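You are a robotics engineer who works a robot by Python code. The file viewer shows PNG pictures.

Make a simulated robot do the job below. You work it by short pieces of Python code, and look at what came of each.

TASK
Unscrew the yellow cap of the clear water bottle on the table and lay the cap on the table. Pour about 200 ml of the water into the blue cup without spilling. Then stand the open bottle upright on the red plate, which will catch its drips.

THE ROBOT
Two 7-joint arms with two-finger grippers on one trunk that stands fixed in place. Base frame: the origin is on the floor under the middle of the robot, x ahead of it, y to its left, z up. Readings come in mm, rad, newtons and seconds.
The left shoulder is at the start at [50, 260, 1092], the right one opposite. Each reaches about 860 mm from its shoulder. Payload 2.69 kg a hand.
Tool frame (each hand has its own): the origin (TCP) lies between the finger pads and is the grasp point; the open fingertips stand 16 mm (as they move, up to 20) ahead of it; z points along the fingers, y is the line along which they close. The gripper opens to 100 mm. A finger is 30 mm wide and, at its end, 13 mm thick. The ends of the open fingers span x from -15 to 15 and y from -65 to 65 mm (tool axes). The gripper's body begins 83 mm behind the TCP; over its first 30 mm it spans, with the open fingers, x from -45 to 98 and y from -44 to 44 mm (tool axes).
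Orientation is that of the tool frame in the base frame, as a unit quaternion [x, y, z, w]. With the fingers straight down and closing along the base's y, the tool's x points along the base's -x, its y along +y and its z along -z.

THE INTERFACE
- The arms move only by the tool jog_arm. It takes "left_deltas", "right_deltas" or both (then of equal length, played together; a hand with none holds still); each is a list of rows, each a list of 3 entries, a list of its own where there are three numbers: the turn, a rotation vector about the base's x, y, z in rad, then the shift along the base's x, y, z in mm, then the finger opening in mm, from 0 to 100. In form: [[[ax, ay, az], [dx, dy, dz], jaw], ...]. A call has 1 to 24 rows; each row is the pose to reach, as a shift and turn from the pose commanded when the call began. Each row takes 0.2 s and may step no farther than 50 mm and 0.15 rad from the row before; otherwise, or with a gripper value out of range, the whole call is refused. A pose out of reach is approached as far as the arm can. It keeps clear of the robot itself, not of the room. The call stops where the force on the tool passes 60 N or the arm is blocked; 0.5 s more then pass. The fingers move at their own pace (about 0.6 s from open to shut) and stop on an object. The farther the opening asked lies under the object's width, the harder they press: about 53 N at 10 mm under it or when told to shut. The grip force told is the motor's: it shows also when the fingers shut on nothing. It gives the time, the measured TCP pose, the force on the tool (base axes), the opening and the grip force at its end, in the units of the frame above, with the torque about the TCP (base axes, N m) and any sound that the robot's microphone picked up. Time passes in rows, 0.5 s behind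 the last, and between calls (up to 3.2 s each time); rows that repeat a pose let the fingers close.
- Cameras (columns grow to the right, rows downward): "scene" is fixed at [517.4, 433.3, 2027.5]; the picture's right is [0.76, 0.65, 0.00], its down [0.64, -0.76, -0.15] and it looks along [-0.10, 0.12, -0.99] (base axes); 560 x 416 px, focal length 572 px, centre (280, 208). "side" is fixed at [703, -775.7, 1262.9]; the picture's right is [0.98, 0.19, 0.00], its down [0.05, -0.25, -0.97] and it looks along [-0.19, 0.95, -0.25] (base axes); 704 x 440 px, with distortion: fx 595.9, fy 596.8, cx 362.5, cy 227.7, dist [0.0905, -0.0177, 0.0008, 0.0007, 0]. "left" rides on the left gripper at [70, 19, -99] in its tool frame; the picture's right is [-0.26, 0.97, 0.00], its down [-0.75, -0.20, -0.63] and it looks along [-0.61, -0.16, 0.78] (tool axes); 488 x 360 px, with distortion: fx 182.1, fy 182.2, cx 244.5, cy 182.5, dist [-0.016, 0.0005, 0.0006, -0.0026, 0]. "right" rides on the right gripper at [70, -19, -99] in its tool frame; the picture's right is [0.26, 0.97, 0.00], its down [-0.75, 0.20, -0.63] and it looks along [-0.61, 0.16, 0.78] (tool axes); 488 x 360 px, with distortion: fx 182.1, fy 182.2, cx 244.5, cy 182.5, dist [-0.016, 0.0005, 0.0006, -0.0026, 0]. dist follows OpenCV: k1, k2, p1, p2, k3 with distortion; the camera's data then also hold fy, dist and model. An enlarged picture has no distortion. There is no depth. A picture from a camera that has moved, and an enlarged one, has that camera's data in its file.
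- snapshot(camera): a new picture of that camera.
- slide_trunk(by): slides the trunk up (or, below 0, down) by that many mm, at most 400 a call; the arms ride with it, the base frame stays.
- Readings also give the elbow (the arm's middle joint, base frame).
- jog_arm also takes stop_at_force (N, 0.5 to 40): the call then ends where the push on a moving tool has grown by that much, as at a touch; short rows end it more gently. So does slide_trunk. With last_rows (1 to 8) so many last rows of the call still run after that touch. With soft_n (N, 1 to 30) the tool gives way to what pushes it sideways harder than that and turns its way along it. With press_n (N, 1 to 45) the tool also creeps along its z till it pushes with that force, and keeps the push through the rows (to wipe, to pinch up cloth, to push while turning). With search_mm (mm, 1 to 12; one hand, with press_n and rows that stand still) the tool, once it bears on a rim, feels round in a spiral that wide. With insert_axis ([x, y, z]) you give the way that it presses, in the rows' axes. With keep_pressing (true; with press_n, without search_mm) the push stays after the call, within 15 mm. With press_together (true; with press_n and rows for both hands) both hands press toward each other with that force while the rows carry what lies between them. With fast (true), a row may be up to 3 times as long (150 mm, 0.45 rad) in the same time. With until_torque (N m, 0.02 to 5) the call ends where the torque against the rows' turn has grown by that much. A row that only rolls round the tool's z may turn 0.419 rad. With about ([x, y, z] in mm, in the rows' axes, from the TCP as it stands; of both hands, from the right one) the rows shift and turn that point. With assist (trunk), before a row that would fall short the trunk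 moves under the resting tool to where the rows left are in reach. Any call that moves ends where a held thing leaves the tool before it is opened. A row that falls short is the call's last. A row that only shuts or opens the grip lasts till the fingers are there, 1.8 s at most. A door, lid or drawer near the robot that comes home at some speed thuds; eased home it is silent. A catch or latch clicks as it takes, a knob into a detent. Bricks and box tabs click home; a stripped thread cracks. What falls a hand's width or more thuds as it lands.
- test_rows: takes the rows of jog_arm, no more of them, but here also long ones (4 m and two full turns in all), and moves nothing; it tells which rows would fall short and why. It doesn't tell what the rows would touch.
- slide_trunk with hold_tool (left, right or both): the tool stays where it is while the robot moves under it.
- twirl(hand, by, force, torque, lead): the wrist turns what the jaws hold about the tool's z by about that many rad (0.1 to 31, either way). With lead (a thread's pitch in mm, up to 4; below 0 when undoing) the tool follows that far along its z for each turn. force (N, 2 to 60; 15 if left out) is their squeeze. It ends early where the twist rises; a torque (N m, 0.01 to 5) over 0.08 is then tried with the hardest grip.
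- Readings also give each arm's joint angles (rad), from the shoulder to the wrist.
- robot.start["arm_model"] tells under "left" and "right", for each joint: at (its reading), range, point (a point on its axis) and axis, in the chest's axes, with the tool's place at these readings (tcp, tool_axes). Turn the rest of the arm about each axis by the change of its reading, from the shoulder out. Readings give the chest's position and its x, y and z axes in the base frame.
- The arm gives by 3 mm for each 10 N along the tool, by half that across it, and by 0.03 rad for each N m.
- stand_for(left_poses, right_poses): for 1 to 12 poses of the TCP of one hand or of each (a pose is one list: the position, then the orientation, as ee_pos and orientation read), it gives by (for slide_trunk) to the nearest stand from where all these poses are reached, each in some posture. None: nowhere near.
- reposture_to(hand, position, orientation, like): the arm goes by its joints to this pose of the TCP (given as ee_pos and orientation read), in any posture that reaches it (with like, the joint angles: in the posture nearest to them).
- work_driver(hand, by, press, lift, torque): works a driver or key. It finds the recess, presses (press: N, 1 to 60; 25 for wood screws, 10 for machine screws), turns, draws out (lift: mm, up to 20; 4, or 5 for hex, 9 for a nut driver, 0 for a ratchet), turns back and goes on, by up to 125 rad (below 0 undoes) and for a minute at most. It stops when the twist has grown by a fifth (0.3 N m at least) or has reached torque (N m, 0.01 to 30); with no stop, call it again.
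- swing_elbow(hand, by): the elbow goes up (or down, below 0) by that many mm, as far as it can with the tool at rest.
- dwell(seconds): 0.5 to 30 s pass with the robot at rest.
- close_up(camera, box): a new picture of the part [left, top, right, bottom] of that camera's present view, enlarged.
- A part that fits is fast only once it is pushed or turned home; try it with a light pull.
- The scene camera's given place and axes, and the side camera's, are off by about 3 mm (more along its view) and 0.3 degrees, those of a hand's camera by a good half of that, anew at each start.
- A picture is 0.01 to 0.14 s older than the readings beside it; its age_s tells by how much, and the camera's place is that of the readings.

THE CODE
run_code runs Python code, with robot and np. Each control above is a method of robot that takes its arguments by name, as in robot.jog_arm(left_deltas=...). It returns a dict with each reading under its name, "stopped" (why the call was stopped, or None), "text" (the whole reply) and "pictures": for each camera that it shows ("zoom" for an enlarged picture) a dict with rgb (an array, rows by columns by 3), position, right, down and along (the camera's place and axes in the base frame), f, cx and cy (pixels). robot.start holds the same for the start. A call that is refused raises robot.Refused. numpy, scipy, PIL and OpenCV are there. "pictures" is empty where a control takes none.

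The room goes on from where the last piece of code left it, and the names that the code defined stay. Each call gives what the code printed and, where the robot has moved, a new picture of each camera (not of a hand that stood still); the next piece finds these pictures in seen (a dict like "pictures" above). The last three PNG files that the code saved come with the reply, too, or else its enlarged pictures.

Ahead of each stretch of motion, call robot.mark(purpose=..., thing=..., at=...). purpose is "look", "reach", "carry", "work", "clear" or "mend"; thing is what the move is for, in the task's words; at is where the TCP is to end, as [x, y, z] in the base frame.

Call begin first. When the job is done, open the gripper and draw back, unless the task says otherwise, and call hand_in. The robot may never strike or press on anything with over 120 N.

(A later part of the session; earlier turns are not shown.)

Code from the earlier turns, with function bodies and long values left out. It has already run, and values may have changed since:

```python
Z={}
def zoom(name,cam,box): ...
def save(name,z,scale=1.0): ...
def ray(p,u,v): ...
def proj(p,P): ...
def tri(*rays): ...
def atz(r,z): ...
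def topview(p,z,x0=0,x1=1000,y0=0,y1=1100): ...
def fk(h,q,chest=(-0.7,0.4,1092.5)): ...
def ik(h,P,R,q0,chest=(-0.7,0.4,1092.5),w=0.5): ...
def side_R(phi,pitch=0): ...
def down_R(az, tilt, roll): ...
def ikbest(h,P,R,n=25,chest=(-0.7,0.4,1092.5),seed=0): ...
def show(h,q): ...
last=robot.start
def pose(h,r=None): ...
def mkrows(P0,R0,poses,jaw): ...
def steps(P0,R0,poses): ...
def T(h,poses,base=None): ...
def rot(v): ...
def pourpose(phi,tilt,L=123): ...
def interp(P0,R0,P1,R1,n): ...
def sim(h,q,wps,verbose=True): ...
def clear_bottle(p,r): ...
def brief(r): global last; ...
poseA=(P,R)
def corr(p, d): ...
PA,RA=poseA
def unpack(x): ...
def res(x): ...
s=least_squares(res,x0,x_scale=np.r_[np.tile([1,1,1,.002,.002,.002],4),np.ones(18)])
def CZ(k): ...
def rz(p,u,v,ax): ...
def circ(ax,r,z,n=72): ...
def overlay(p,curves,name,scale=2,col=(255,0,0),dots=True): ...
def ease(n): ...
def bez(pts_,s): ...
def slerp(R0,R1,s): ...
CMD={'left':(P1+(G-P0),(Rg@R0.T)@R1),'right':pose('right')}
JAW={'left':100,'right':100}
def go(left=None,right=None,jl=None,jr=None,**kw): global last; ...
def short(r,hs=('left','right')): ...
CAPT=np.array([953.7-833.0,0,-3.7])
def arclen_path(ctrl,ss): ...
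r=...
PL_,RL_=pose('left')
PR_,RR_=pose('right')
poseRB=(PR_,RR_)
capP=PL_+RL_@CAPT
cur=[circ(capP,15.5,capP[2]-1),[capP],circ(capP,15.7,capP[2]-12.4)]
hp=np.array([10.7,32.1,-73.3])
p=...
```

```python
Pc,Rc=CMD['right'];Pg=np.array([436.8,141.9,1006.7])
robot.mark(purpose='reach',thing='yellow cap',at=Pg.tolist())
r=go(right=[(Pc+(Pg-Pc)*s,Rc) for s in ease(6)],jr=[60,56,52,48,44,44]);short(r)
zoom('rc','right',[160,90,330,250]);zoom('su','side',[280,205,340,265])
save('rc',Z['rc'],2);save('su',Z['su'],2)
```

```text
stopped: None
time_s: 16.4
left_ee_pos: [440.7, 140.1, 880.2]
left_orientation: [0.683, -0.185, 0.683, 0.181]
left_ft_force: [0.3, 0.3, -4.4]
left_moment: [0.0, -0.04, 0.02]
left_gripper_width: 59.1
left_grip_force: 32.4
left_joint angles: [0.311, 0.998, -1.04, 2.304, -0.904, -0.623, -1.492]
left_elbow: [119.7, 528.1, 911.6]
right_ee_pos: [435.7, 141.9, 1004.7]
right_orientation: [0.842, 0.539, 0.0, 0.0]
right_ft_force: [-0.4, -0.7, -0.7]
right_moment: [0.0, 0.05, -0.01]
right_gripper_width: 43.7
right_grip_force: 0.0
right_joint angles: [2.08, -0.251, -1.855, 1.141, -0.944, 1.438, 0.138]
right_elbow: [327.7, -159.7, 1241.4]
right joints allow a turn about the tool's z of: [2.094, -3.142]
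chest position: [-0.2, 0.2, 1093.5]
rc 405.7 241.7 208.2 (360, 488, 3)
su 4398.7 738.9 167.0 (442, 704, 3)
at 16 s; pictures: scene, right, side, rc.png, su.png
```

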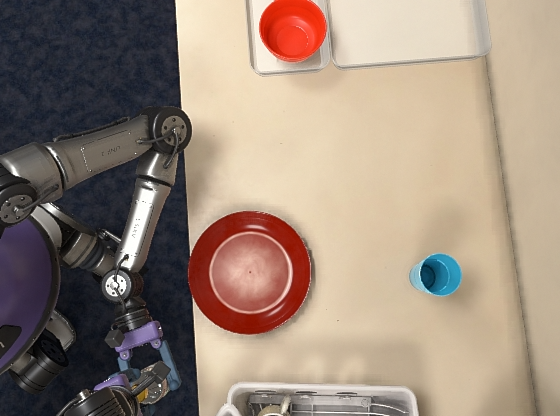

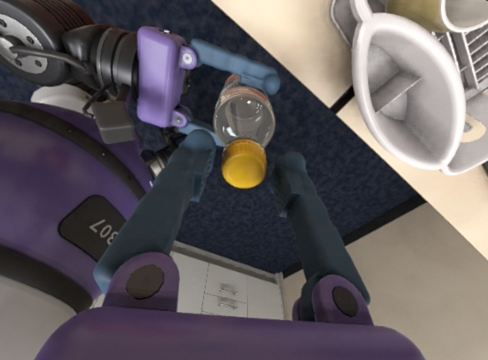

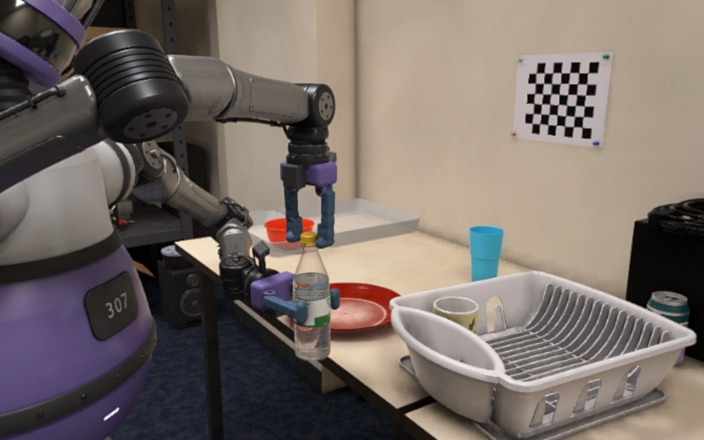

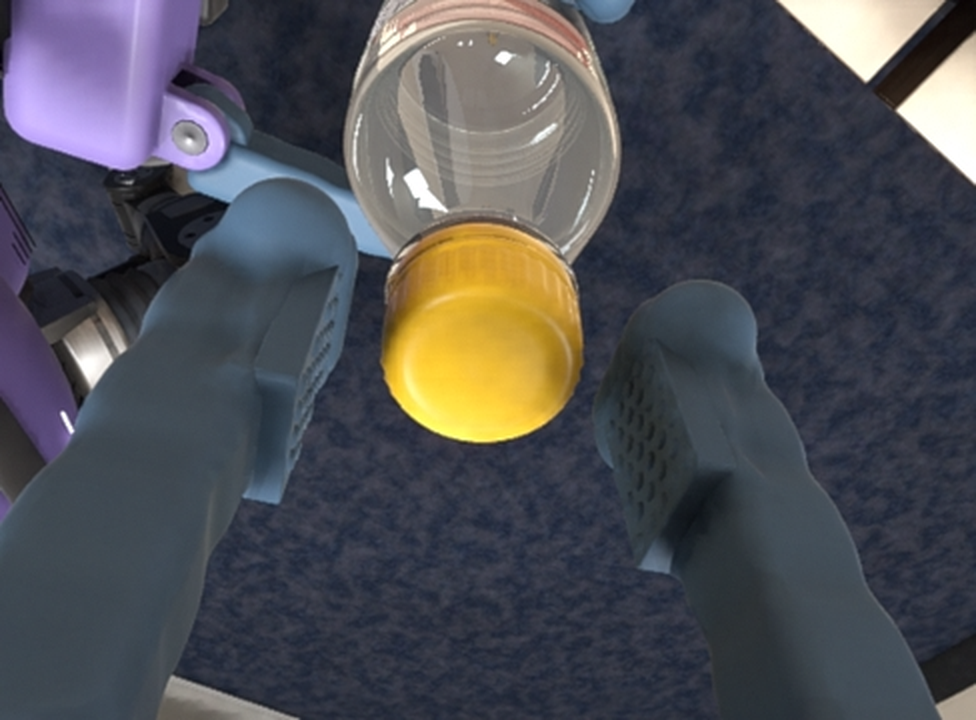

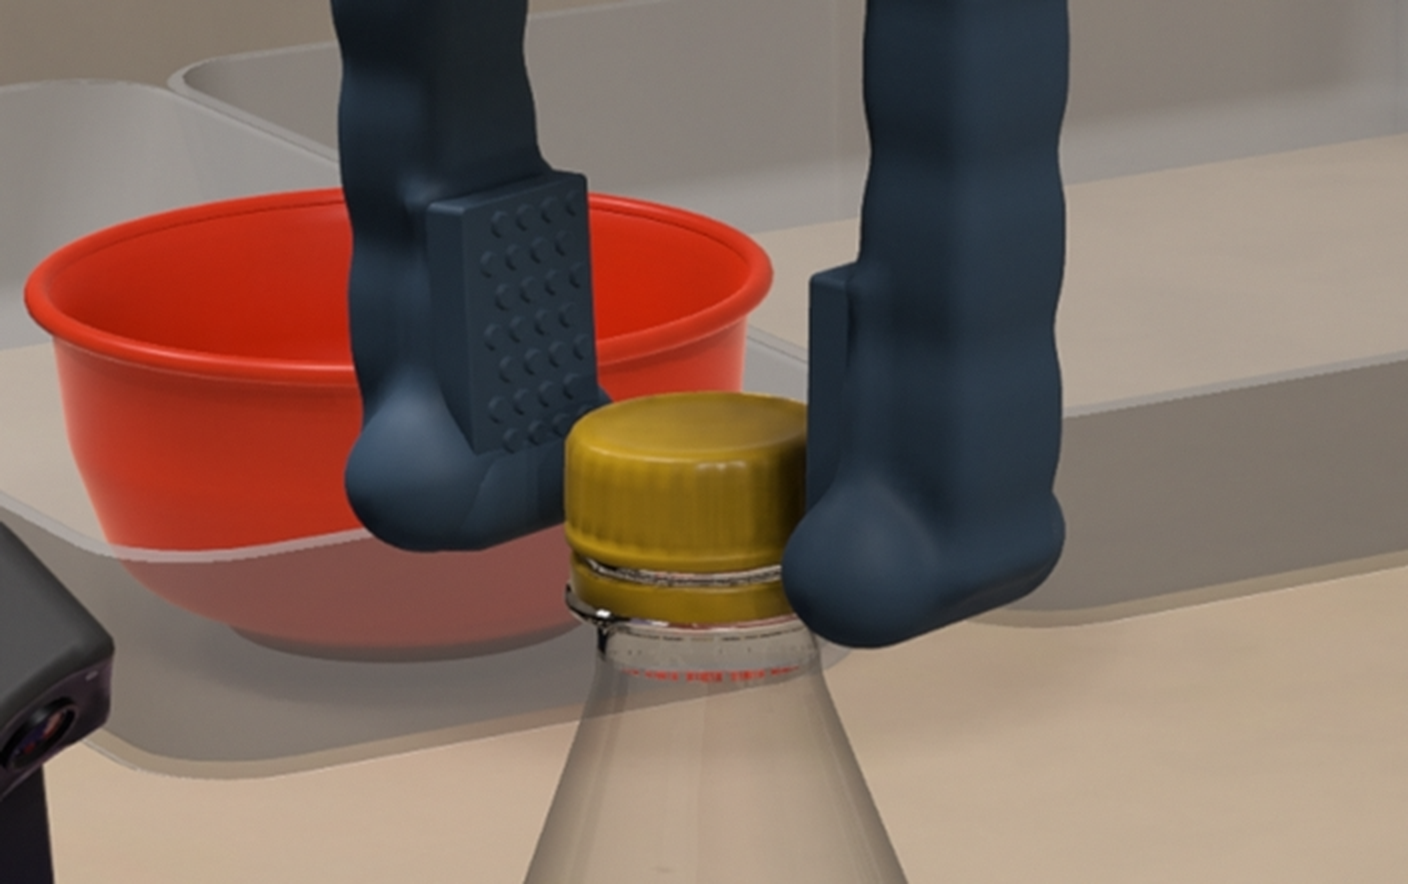

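```python
Pg2=Pg+[0,0,2.3]
r=go(right=[(Pg2,Rc)]*4,jr=[36,24,24,24]);short(r)
zoom('su','side',[280,205,340,265]);save('su',Z['su'],2)
```

```text
stopped: None
time_s: 17.5
left_ee_pos: [440.6, 140.2, 880.6]
left_orientation: [0.683, -0.184, 0.683, 0.182]
left_ft_force: [-0.8, -0.1, -3.1]
left_mean force: [-0.02, 0.27, -2.47]
left_moment: [-0.02, -0.02, 0.0]
left_gripper_width: 59.1
left_grip_force: 32.1
left_joint angles: [0.311, 0.998, -1.038, 2.306, -0.902, -0.625, -1.492]
left_elbow: [119.7, 528.1, 911.6]
right_ee_pos: [435.5, 140.7, 1007.5]
right_orientation: [0.842, 0.539, 0.0, 0.0]
right_ft_force: [-0.2, -0.8, -0.3]
right_mean force: [0.29, 0.03, -0.49]
right_moment: [0.02, -0.03, -0.02]
right_gripper_width: 31.0
right_grip_force: 32.0
right_joint angles: [2.082, -0.253, -1.854, 1.138, -0.944, 1.443, 0.136]
right_elbow: [325.8, -159.1, 1243.0]
right joints allow a turn about the tool's z of: [2.094, -3.142]
chest position: [-0.2, 0.2, 1093.5]
su 4398.7 738.9 167.0 (442, 704, 3)
at 18 s; pictures: scene, right, side, su.png
```

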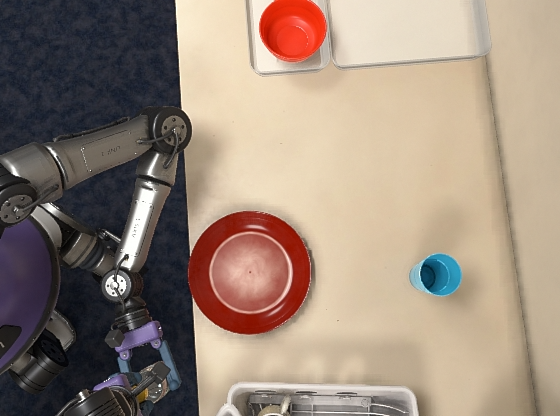

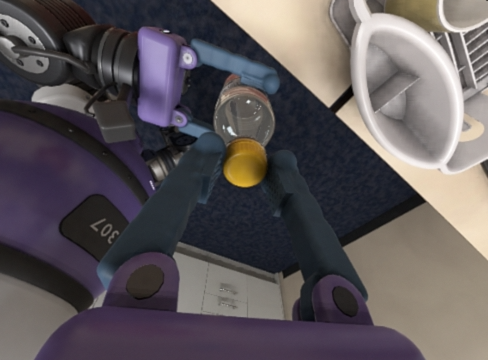

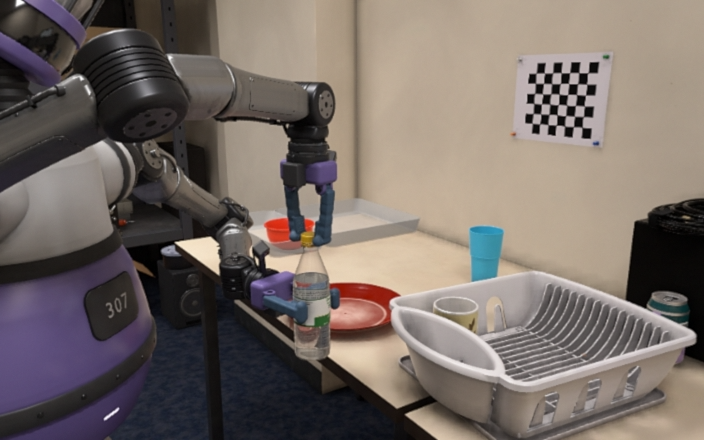

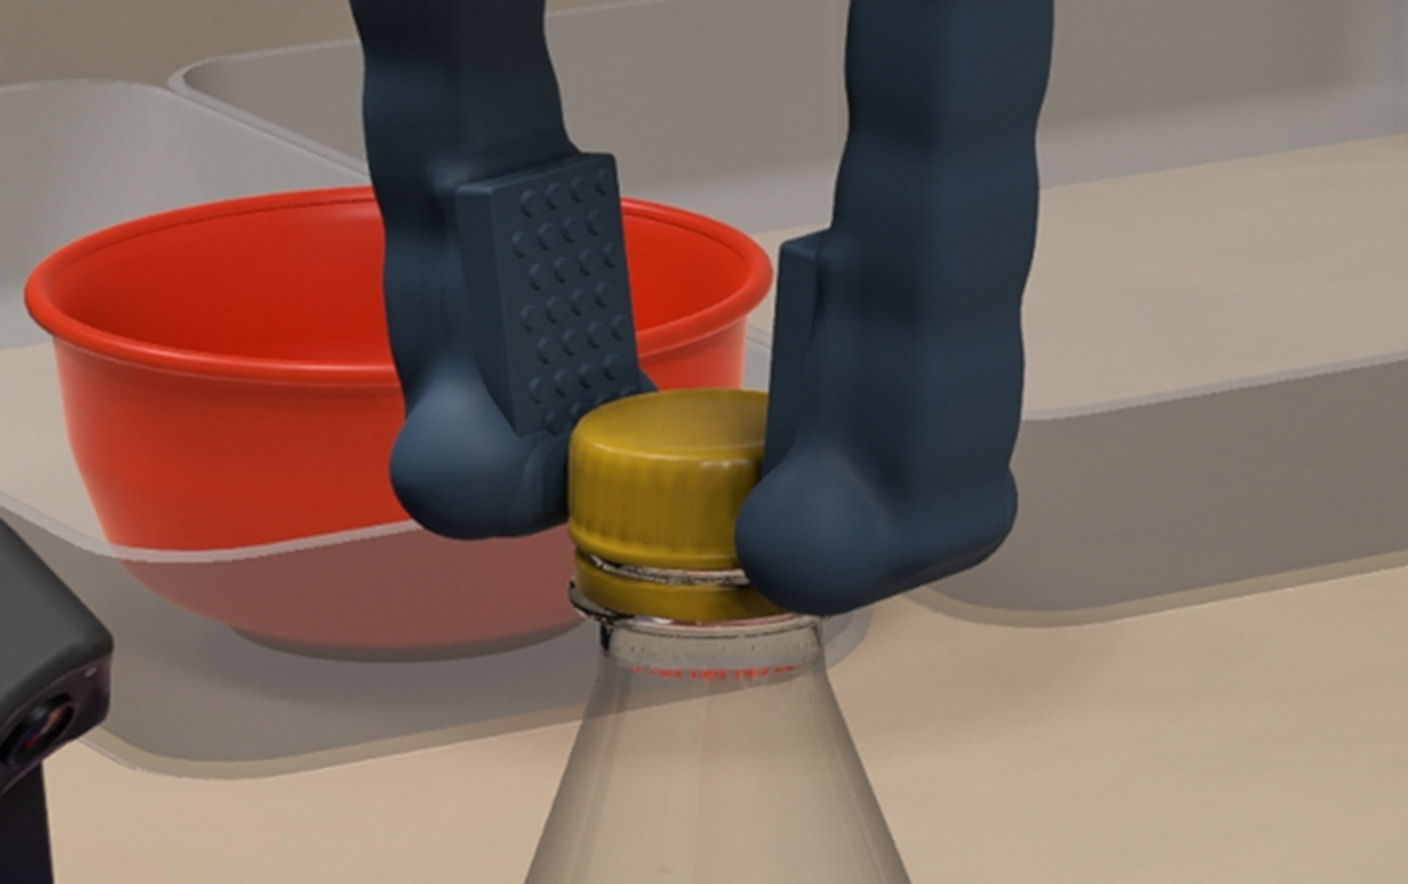

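```python
robot.mark(purpose='work',thing='yellow cap',at=(Pg2+[0,0,6]).tolist())
r=robot.twirl(hand='right',by=-16,force=35,torque=2.0,lead=-3.0);last={**last,**r};short(r)
zoom('su','side',[280,205,340,265]);save('su',Z['su'],2)
```

```text
stopped: it has come off its thread and is still held
time_s: 37.7
left_ee_pos: [440.6, 140.3, 880.4]
left_orientation: [0.683, -0.181, 0.683, 0.183]
left_ft_force: [0.7, -0.4, -5.3]
left_moment: [0.0, -0.04, 0.0]
left_gripper_width: 59.1
left_grip_force: 32.2
left_joint angles: [0.309, 0.995, -1.037, 2.306, -0.904, -0.627, -1.487]
left_elbow: [118.2, 528.8, 913.3]
right_ee_pos: [437.2, 142.0, 1016.2]
right_orientation: [-0.388, 0.922, 0.007, -0.002]
right_ft_force: [0.5, 0.4, -0.2]
right_moment: [-0.01, -0.01, -0.03]
right_gripper_width: 31.0
right_grip_force: 53.1
right_joint angles: [1.834, -0.223, -1.496, 1.124, -1.335, 1.684, -2.566]
right_elbow: [356.6, -165.5, 1177.3]
chest position: [-0.2, 0.2, 1093.5]
fingers rolled: -5.934
strokes: 3
stopped: it has come off its thread and is still held
su 4398.7 738.9 167.0 (442, 704, 3)
at 38 s; pictures: scene, right, left, side, su.png
```

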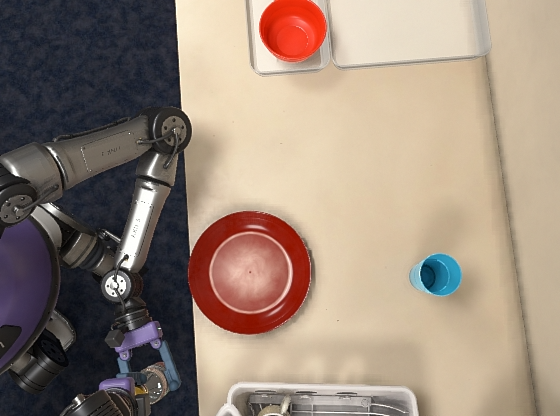

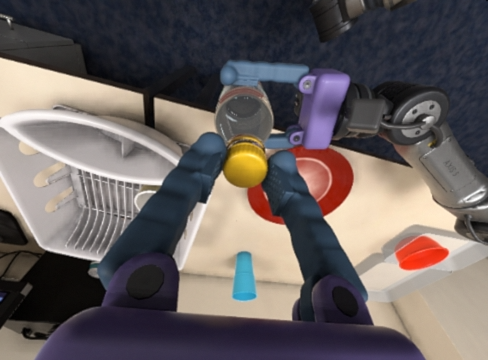

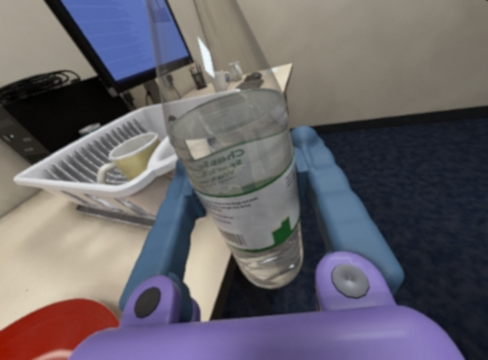

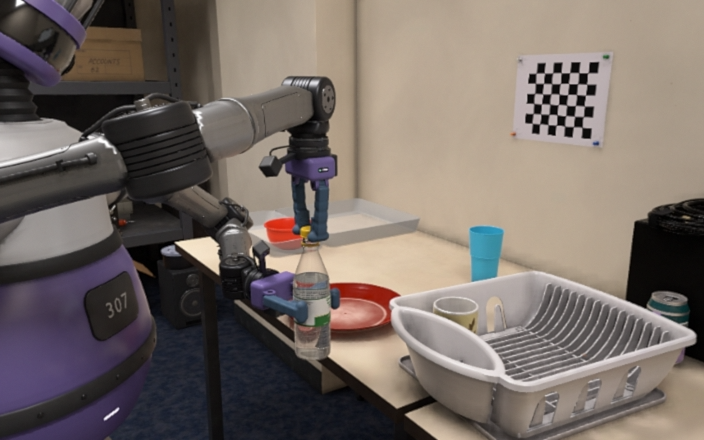

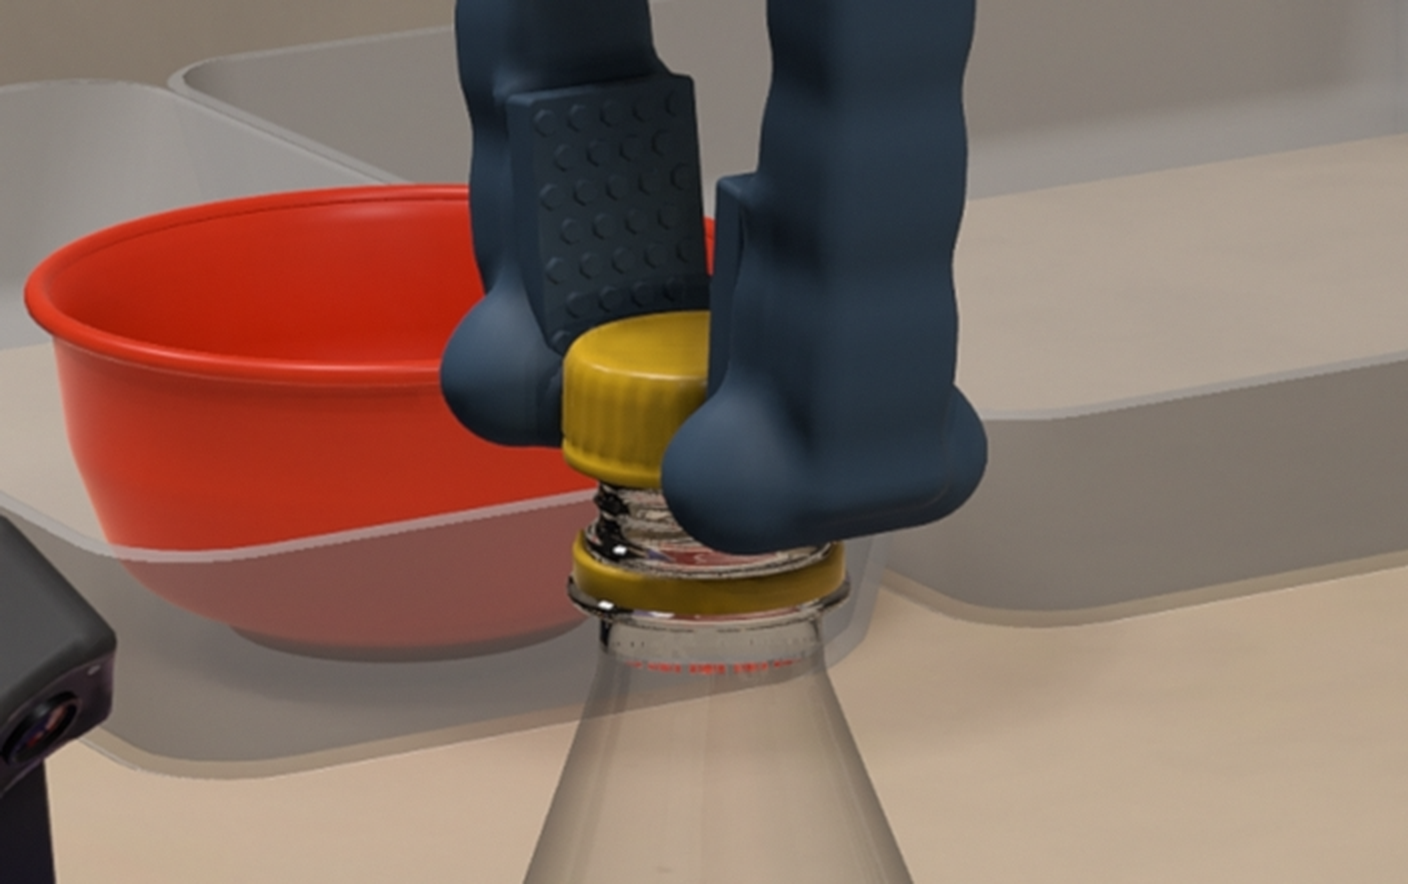

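```python
CMD['right']=pose('right');JAW['right']=0
print(CMD['right'][0],np.round(CMD['right'][1],3).tolist())
# bottle inner profile (height from bottom, radius)
prof=np.array([(1.5,28),(5,31),(24,31.3),(27,30.6),(62,30.6),(64,31.6),(112,31.6),(114,30.8),(134,31),(138,30.4),(187,12.6),(194,11.3),(214,11)])
hs=np.arange(1.5,214,0.25);rs=np.interp(hs,prof[:,0],prof[:,1])
def Vup(h): return (np.pi*rs[hs<h]**2).sum()*0.25/1000
def Vtilt(th,head=0,rl=11):
    t=np.radians(th)
    # water where h*cos - u*sin < 214*cos - rl*sin + head ; u toward the low side
    u0=((hs-214)*np.cos(t)+rl*np.sin(t)-head)/np.sin(t);c=np.clip(u0/rs,-1,1)
    return (rs**2*(np.arccos(c)-c*np.sqrt(1-c*c))).sum()*0.25/1000
V0=Vup(138);print(V0,Vup(214))
print([(th,round(V0-Vtilt(th)),round(V0-Vtilt(th,2))) for th in (55,60,64,66,68,70,72,74,76,78,80,81,82,83,84,85,86,87,88)])
for tgt,tilt in (((515,222),25),((510,228),25),((505,235),25),((510,228),22),((510,228),20),((505,222),20),((505,222),22)):
    Rl=down_R(46,tilt,0);Pl=np.r_[tgt,760.]
    q,e=ik('right',Pl,Rl,np.array(last['right_joint angles']))
    print(tgt,tilt,round(e,1),T('right',[(CMD['right'][0]+[0,0,25],CMD['right'][1]),(Pl+[0,0,120],slerp(CMD['right'][1],Rl,0.7)),(Pl,Rl)],CMD['right']),end=' ');show('right',q)
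```

```text
[ 437.2  142.  1016.2] [[-0.699, -0.715, -0.009], [-0.715, 0.699, 0.011], [-0.002, 0.014, -1.0]]
414.03840646139685 500.53173506623983
[(55, -80, -82), (60, -77, -80), (64, -70, -75), (66, -65, -71), (68, -59, -65), (70, -50, -58), (72, -38, -48), (74, -24, -35), (76, -4, -18), (78, 21, 5), (80, 57, 38), (81, 78, 58), (82, 99, 79), (83, 122, 101), (84, 145, 123), (85, 168, 146), (86, 191, 170), (87, 215, 193), (88, 238, 217)]
(515, 222) 25 0.0 right hand would fall short: row 3 (row 3: the arm would meet the other arm; short by 16.0 mm and 0.017 rad; the last pose is in reach with the trunk moved by -50.0 mm; with assist the robot looks for a place from which the rows are in reach) [1.38, -0.34, -1.84, 0.91, -1.83, 0.92, -2.55] elbow [ 347.2 -130.  1030.9] wrist [454.9 159.7 945.8]
(510, 228) 25 0.0 right hand would fall short: row 3 (row 3: the arm would meet the other arm; short by 15.0 mm and 0.017 rad; the last pose is in reach with the trunk moved by -50.0 mm; with assist the robot looks for a place from which the rows are in reach) [1.38, -0.36, -1.84, 0.9, -1.83, 0.93, -2.54] elbow [ 345. -125. 1031.] wrist [449.9 165.7 945.8]
(505, 235) 25 0.0 right hand would fall short: row 3 (row 3: the arm would meet the other arm; short by 12.0 mm and 0.017 rad; the last pose is in reach with the trunk moved by -50.0 mm; with assist the robot looks for a place from which the rows are in reach) [1.38, -0.38, -1.85, 0.89, -1.83, 0.93, -2.53] elbow [ 342.1 -118.7 1031.1] wrist [444.9 172.7 945.8]
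(510, 228) 22 0.0 right hand would fall short: row 3 (row 3: the arm would meet the other arm; short by 11.0 mm and 0.017 rad; the last pose is in reach with the trunk moved by -50.0 mm; with assist the robot looks for a place from which the rows are in reach) [1.36, -0.39, -1.8, 0.83, -1.81, 0.99, -2.62] elbow [ 339.6 -115.7 1026.7] wrist [456.7 172.8 950.1]
(510, 228) 20 2.2 right hand would fall short: row 2, 3 (row 2: joint 2 at its end (1 is at the shoulder); short by 17.0 mm and 0.017 rad; the last pose is in reach with the trunk moved by -100.0 mm; with assist the robot looks for a place from which the rows are in reach) [1.24, -0.39, -1.57, 0.8, -2.03, 1.13, -2.69] elbow [ 330.9 -115.2  996.7] wrist [460.2 174.8 952.4]
(505, 222) 20 0.0 right hand would fall short: row 3 (row 3: the arm would meet the other arm; short by 10.0 mm and 0.0 rad; the last pose is in reach with the trunk moved by -50.0 mm; with assist the robot looks for a place from which the rows are in reach) [1.39, -0.39, -1.83, 0.85, -1.75, 1.01, -2.62] elbow [ 341.5 -116.6 1033.4] wrist [456.4 171.6 952.7]
(505, 222) 22 0.0 right hand would fall short: row 3 (row 3: the arm would meet the other arm; short by 11.0 mm and 0.017 rad; the last pose is in reach with the trunk moved by -50.0 mm; with assist the robot looks for a place from which the rows are in reach) [1.39, -0.36, -1.84, 0.9, -1.79, 0.98, -2.57] elbow [ 344.9 -123.9 1033.1] wrist [451.7 166.8 950.1]
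at 38 s; pictures: scene, side
```

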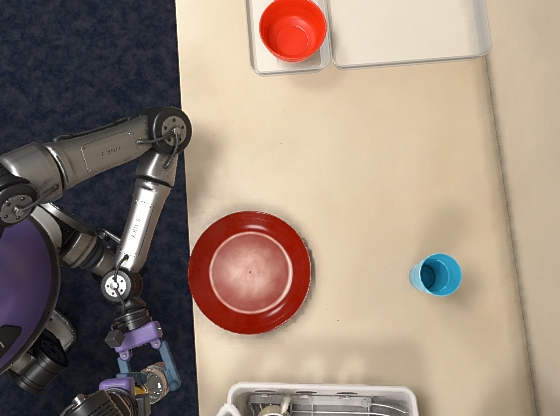

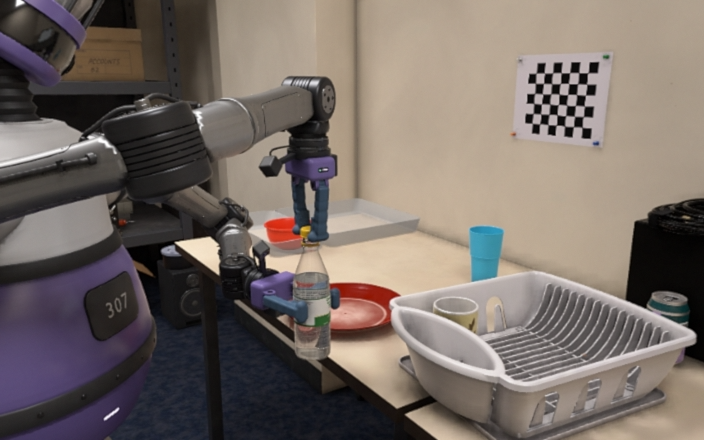

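```python
Pr0,Rr0=CMD['right'];Pl0,Rl0=CMD['left']
Rlay=down_R(46,23,0);Play=np.array([508,226,760.])
W=np.array([622,748,885.]);RW=side_R(45)
ss=ease(22);pl=arclen_path([Pl0,[435,400,888],[520,620,888],W],ss)
left=[(Pl0,Rl0)]*2+[(p,side_R(-30+75*s)) for p,s in zip(pl,ss)]
up=Pr0+[0,0,26]
right=[(Pr0+[0,0,z],Rr0) for z in(7,17,24,26,26,26,26)]
ss=ease(17);end=Play+[0,0,14]
right+=[(bez([up,up+[30,30,-10],end+[-25,-25,110],end],s),slerp(Rr0,Rlay,s)) for s in ss]
for i in range(0,24,2): print(left[i][0],right[i][0])
print(steps(*CMD['left'],left)[0].max(),steps(*CMD['right'],right)[0].max())
t=robot.test_rows(left_deltas=mkrows(*CMD['left'],left,52),right_deltas=mkrows(*CMD['right'],right,0));print(t['text'])
```

```text
[440. 140. 880.] [ 437.2  142.  1023.2]
[439.9 143.9 880.1] [ 437.2  142.  1040.2]
[439.8 172.8 881. ] [ 437.2  142.  1042.2]
[441.6 225.  882.4] [ 437.2  142.  1042.2]
[447.6 294.4 884. ] [ 440.6  145.4 1040.5]
[460.3 374.7 885.4] [ 449.   154.5 1030.4]
[480.6 459.5 886.4] [ 460.   167.4 1003.9]
[508.  542.3 886.8] [471.6 182.1 959.1]
[540.4 616.9 886.7] [482.9 196.8 902.5]
[573.7 678.1 886.2] [493.3 209.9 846.2]
[602.3 721.8 885.5] [502.  219.7 801.9]
[619.6 745.  885.1] [507.3 225.3 777.3]
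43.965023795472646 30.44944635948614
every row is in reach
at 38 s; pictures: scene, side
```

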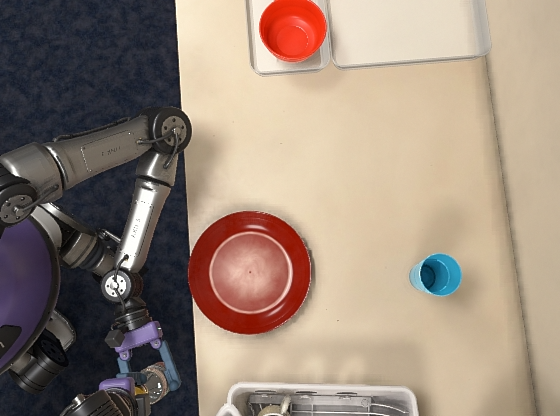

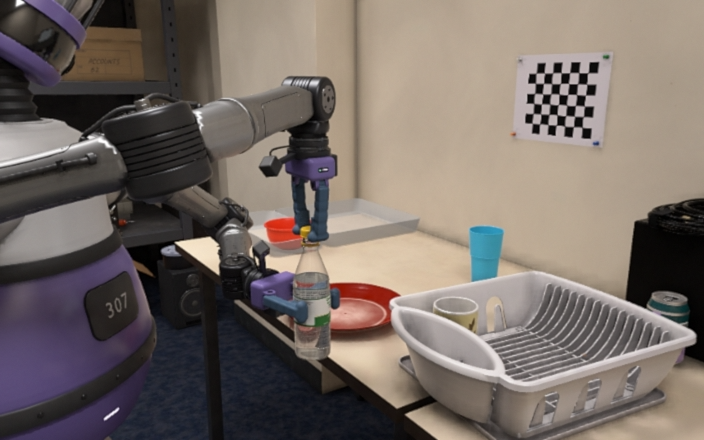

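```python
robot.mark(purpose='carry',thing='yellow cap',at=Play.tolist())
r=go(left=left,right=right);short(r)
zoom('sl','side',[310,280,410,380]);zoom('rc','right',[160,90,330,250]);save('sl',Z['sl'],2);save('rc',Z['rc'],2)
```

```text
stopped: None
time_s: 43.5
left_ee_pos: [621.8, 747.9, 886.7]
left_orientation: [0.653, 0.268, 0.655, -0.27]
left_ft_force: [0.1, 0.3, -3.8]
left_moment: [-0.01, 0.0, 0.01]
left_gripper_width: 59.1
left_grip_force: 32.3
left_joint angles: [0.637, 1.025, -0.689, 1.031, -0.661, -0.651, -1.236]
left_elbow: [171.6, 539.5, 957.7]
right_ee_pos: [506.7, 227.9, 775.8]
right_orientation: [-0.383, 0.902, 0.074, 0.184]
right_ft_force: [0.4, 0.2, -0.8]
right_moment: [-0.03, -0.01, 0.0]
right_gripper_width: 31.0
right_grip_force: 53.2
right_joint angles: [1.414, -0.37, -1.824, 0.904, -1.794, 0.983, -2.557]
right_elbow: [345.6, -124.7, 1040.8]
left joints allow a turn about the tool's z of: [2.094, -6.283]
right joints allow a turn about the tool's z of: [5.76, -0.349]
chest position: [-0.1, 0.5, 1093.3]
sl 2658.9 363.2 -232.7 (442, 704, 3)
rc 405.7 241.7 208.2 (360, 488, 3)
at 44 s; pictures: scene, right, left, side, sl.png, rc.png
```

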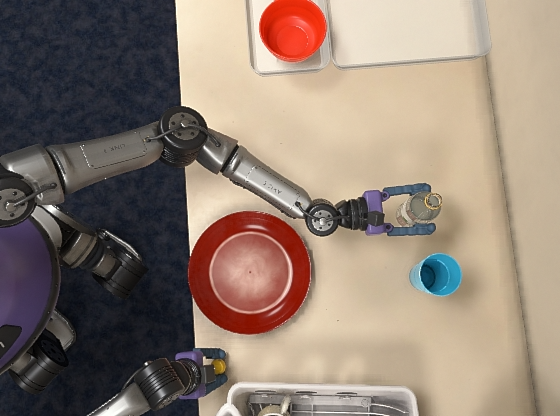

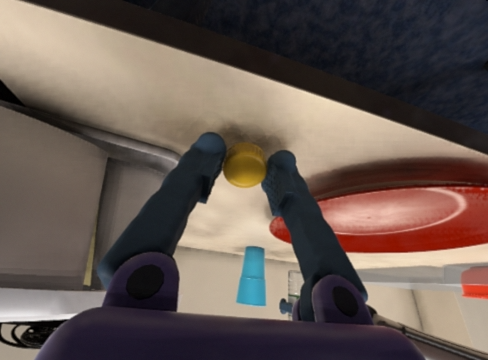

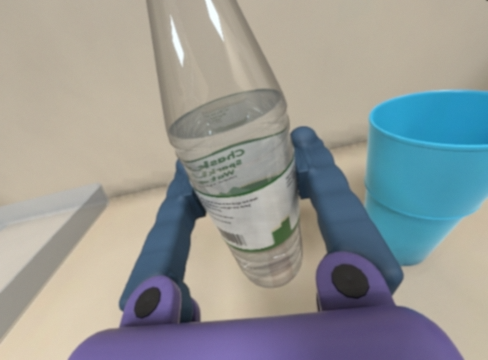

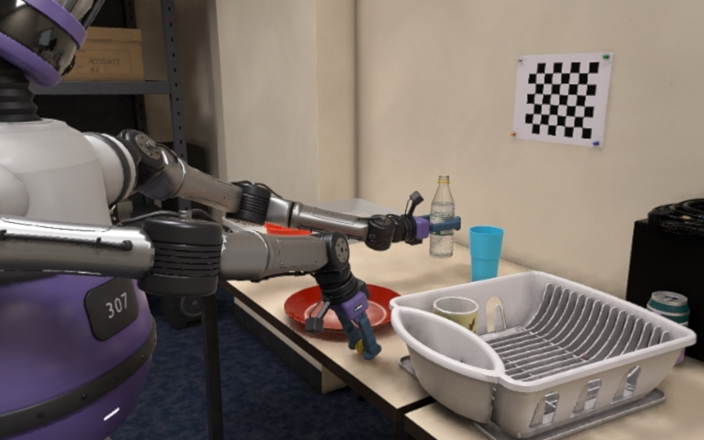

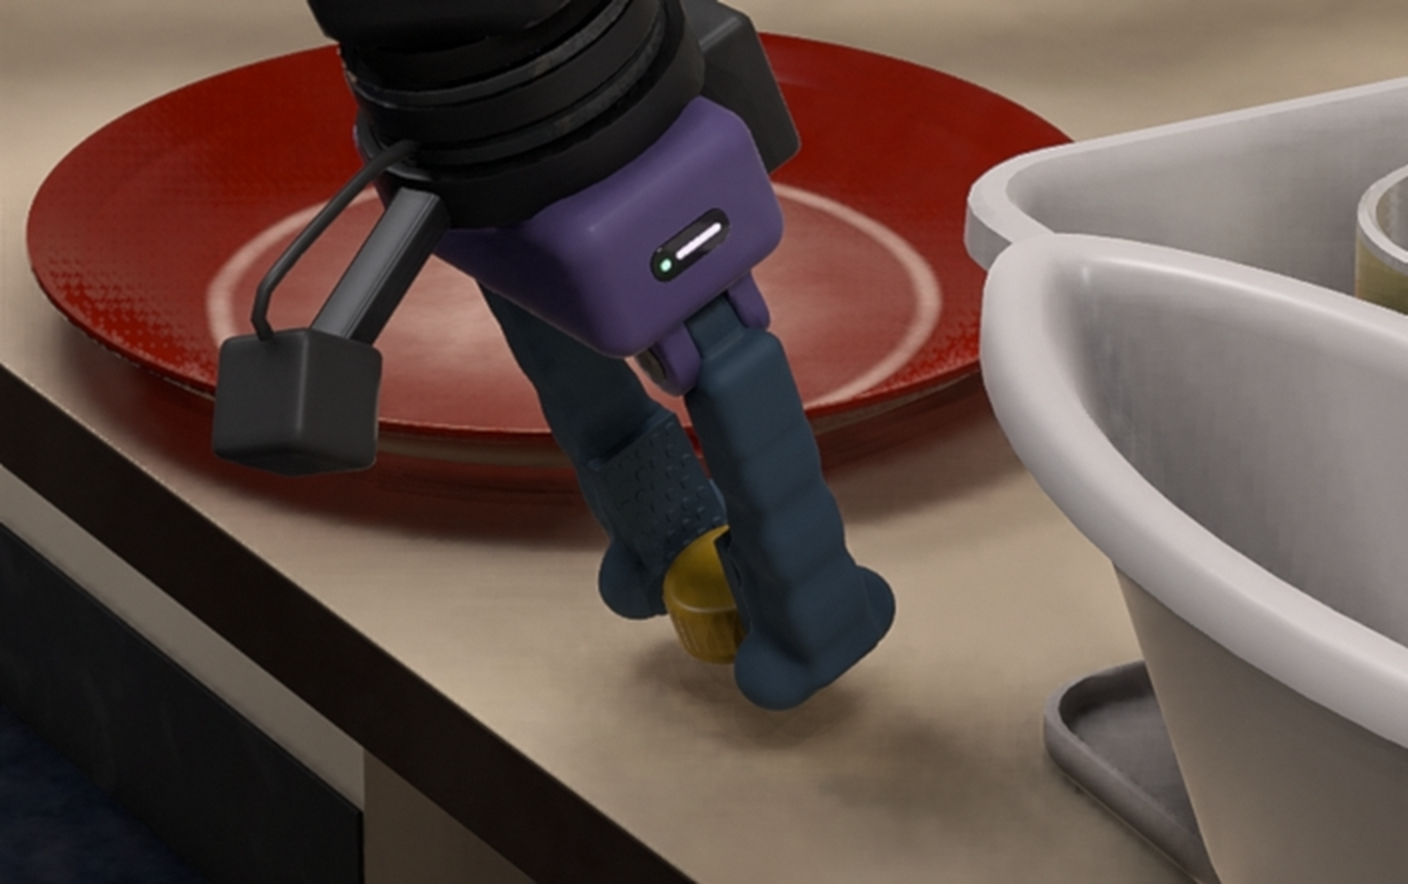

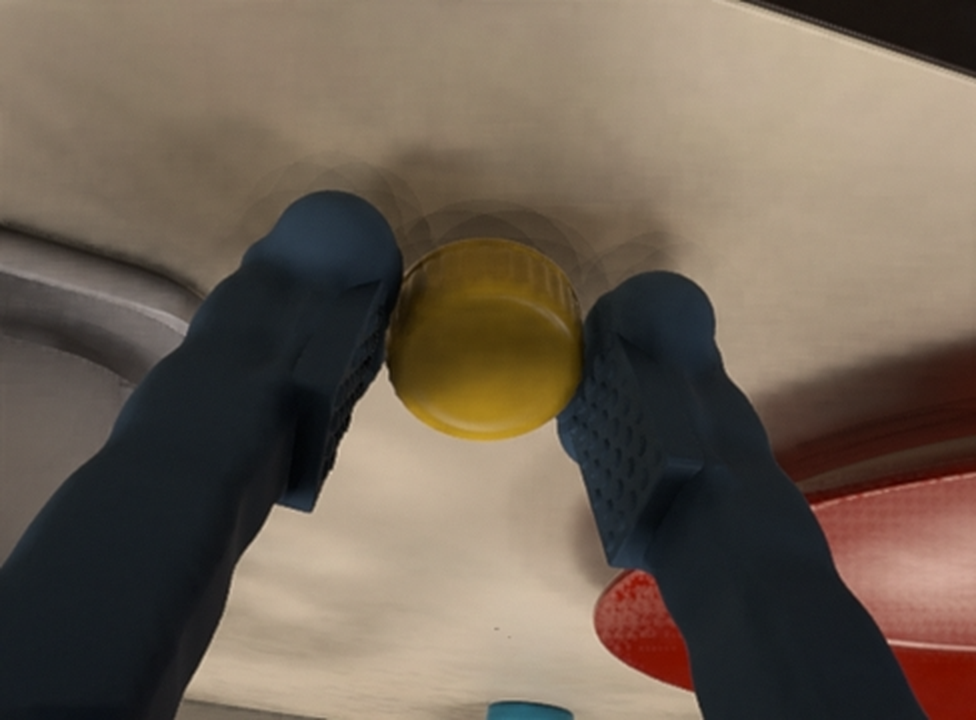

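```python
Pc,Rc=CMD['right']
r=go(right=[(Pc+[0,0,-z],Rc) for z in(4,8,10,12,13.5,15,16.5,18,19.5,21)],stop_at_force=2.5);short(r,['right'])
zoom('sl','side',[335,320,395,380]);save('sl',Z['sl'],2)
```

```text
stopped: stopped in row 7 (right hand): the force on the tool changed by as much as was asked; the commanded pose now lies on the row's line, as far along as the tool got
time_s: 45.4
right_ee_pos: [507.8, 226.4, 761.0]
right_orientation: [-0.383, 0.902, 0.076, 0.185]
right_ft_force: [-0.3, -0.7, 1.9]
right_moment: [0.03, 0.0, 0.0]
right_gripper_width: 31.0
right_grip_force: 52.8
right_joint angles: [1.389, -0.375, -1.84, 0.887, -1.805, 0.963, -2.56]
right_elbow: [343.9, -123.1, 1033.4]
right joints allow a turn about the tool's z of: [5.76, -0.349]
chest position: [-0.2, 0.4, 1093.3]
stopped in row 7 (right hand): the force on the tool changed by as much as was asked; the commanded pose now lies on the row's line, as far along as the tool got
sl 4441.2 333.7 -684.7 (442, 704, 3)
at 45 s; pictures: scene, right, side, sl.png
```

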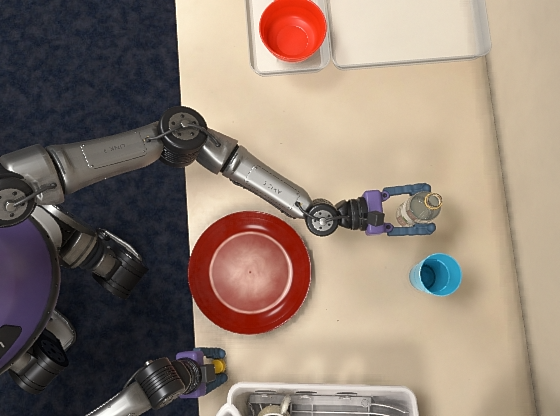

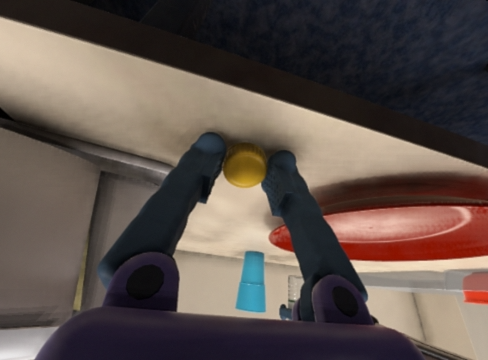

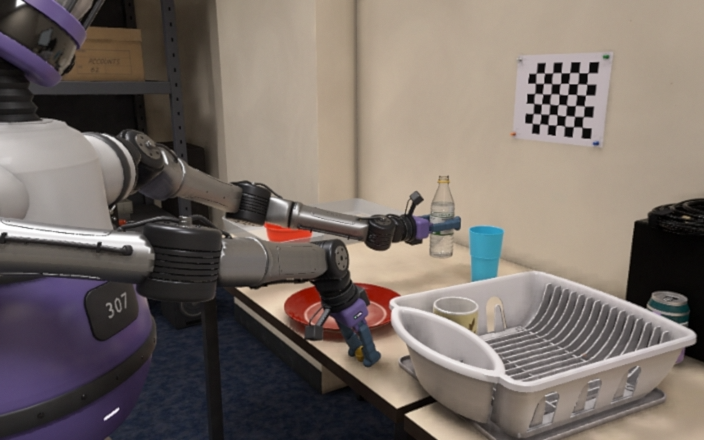

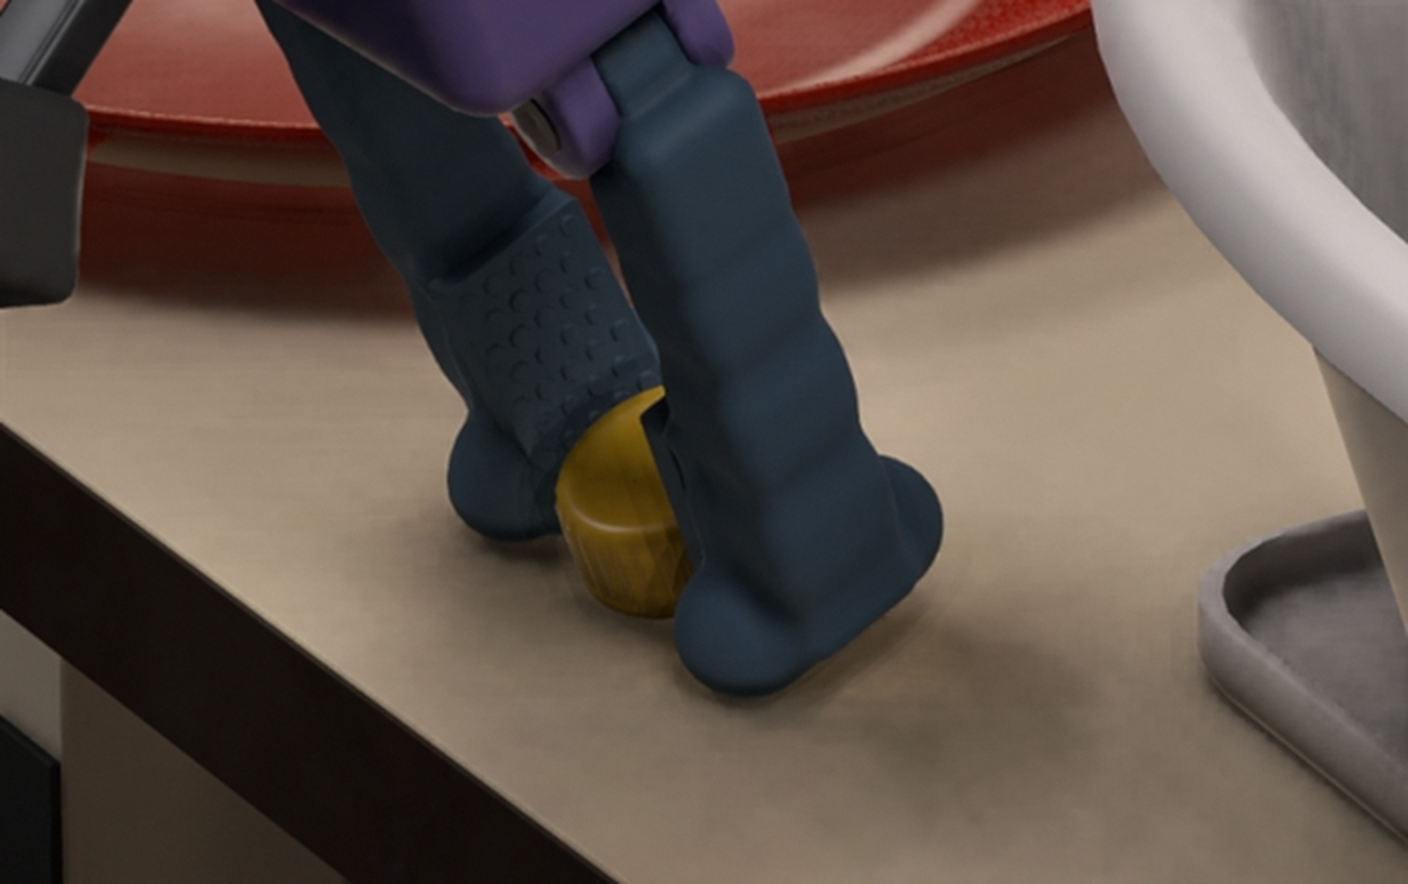

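```python
Pc,Rc=CMD['right'];Pend=np.array([435,110,960.])
robot.mark(purpose='clear',thing='yellow cap',at=Pend.tolist())
ps=[(Pc,Rc)]*3+[(bez([Pc,Pc-70*Rc[:,2],Pend],s),Rc) for s in ease(10)]
r=go(right=ps,jr=[36,46,50]+[55,60,70,80,90,100,100,100,100,100]);short(r,['right'])
zoom('sl','side',[335,320,395,380]);save('sl',Z['sl'],1)
zoom('sm','side',[420,165,510,270]);zoom('tm','scene',[395,180,475,300]);save('sm',Z['sm'],2);save('tm',Z['tm'],2)
```

```text
stopped: None
time_s: 49.0
right_ee_pos: [433.1, 109.2, 963.0]
right_orientation: [-0.384, 0.902, 0.076, 0.184]
right_ft_force: [0.2, 0.8, 0.1]
right_moment: [0.02, -0.04, 0.03]
right_gripper_width: 99.8
right_grip_force: 0.1
right_joint angles: [1.798, 0.084, -1.621, 1.714, -1.66, 1.244, -2.269]
right_elbow: [374.5, -265.7, 1164.9]
right joints allow a turn about the tool's z of: [5.585, -0.698]
chest position: [-0.1, 0.5, 1093.3]
sl 4441.2 333.7 -684.7 (442, 704, 3)
sm 2513.6 -78.3 263.6 (442, 704, 3)
tm 1981.1 -257.3 97.1 (416, 560, 3)
at 49 s; pictures: scene, right, side, sl.png, sm.png, tm.png
```

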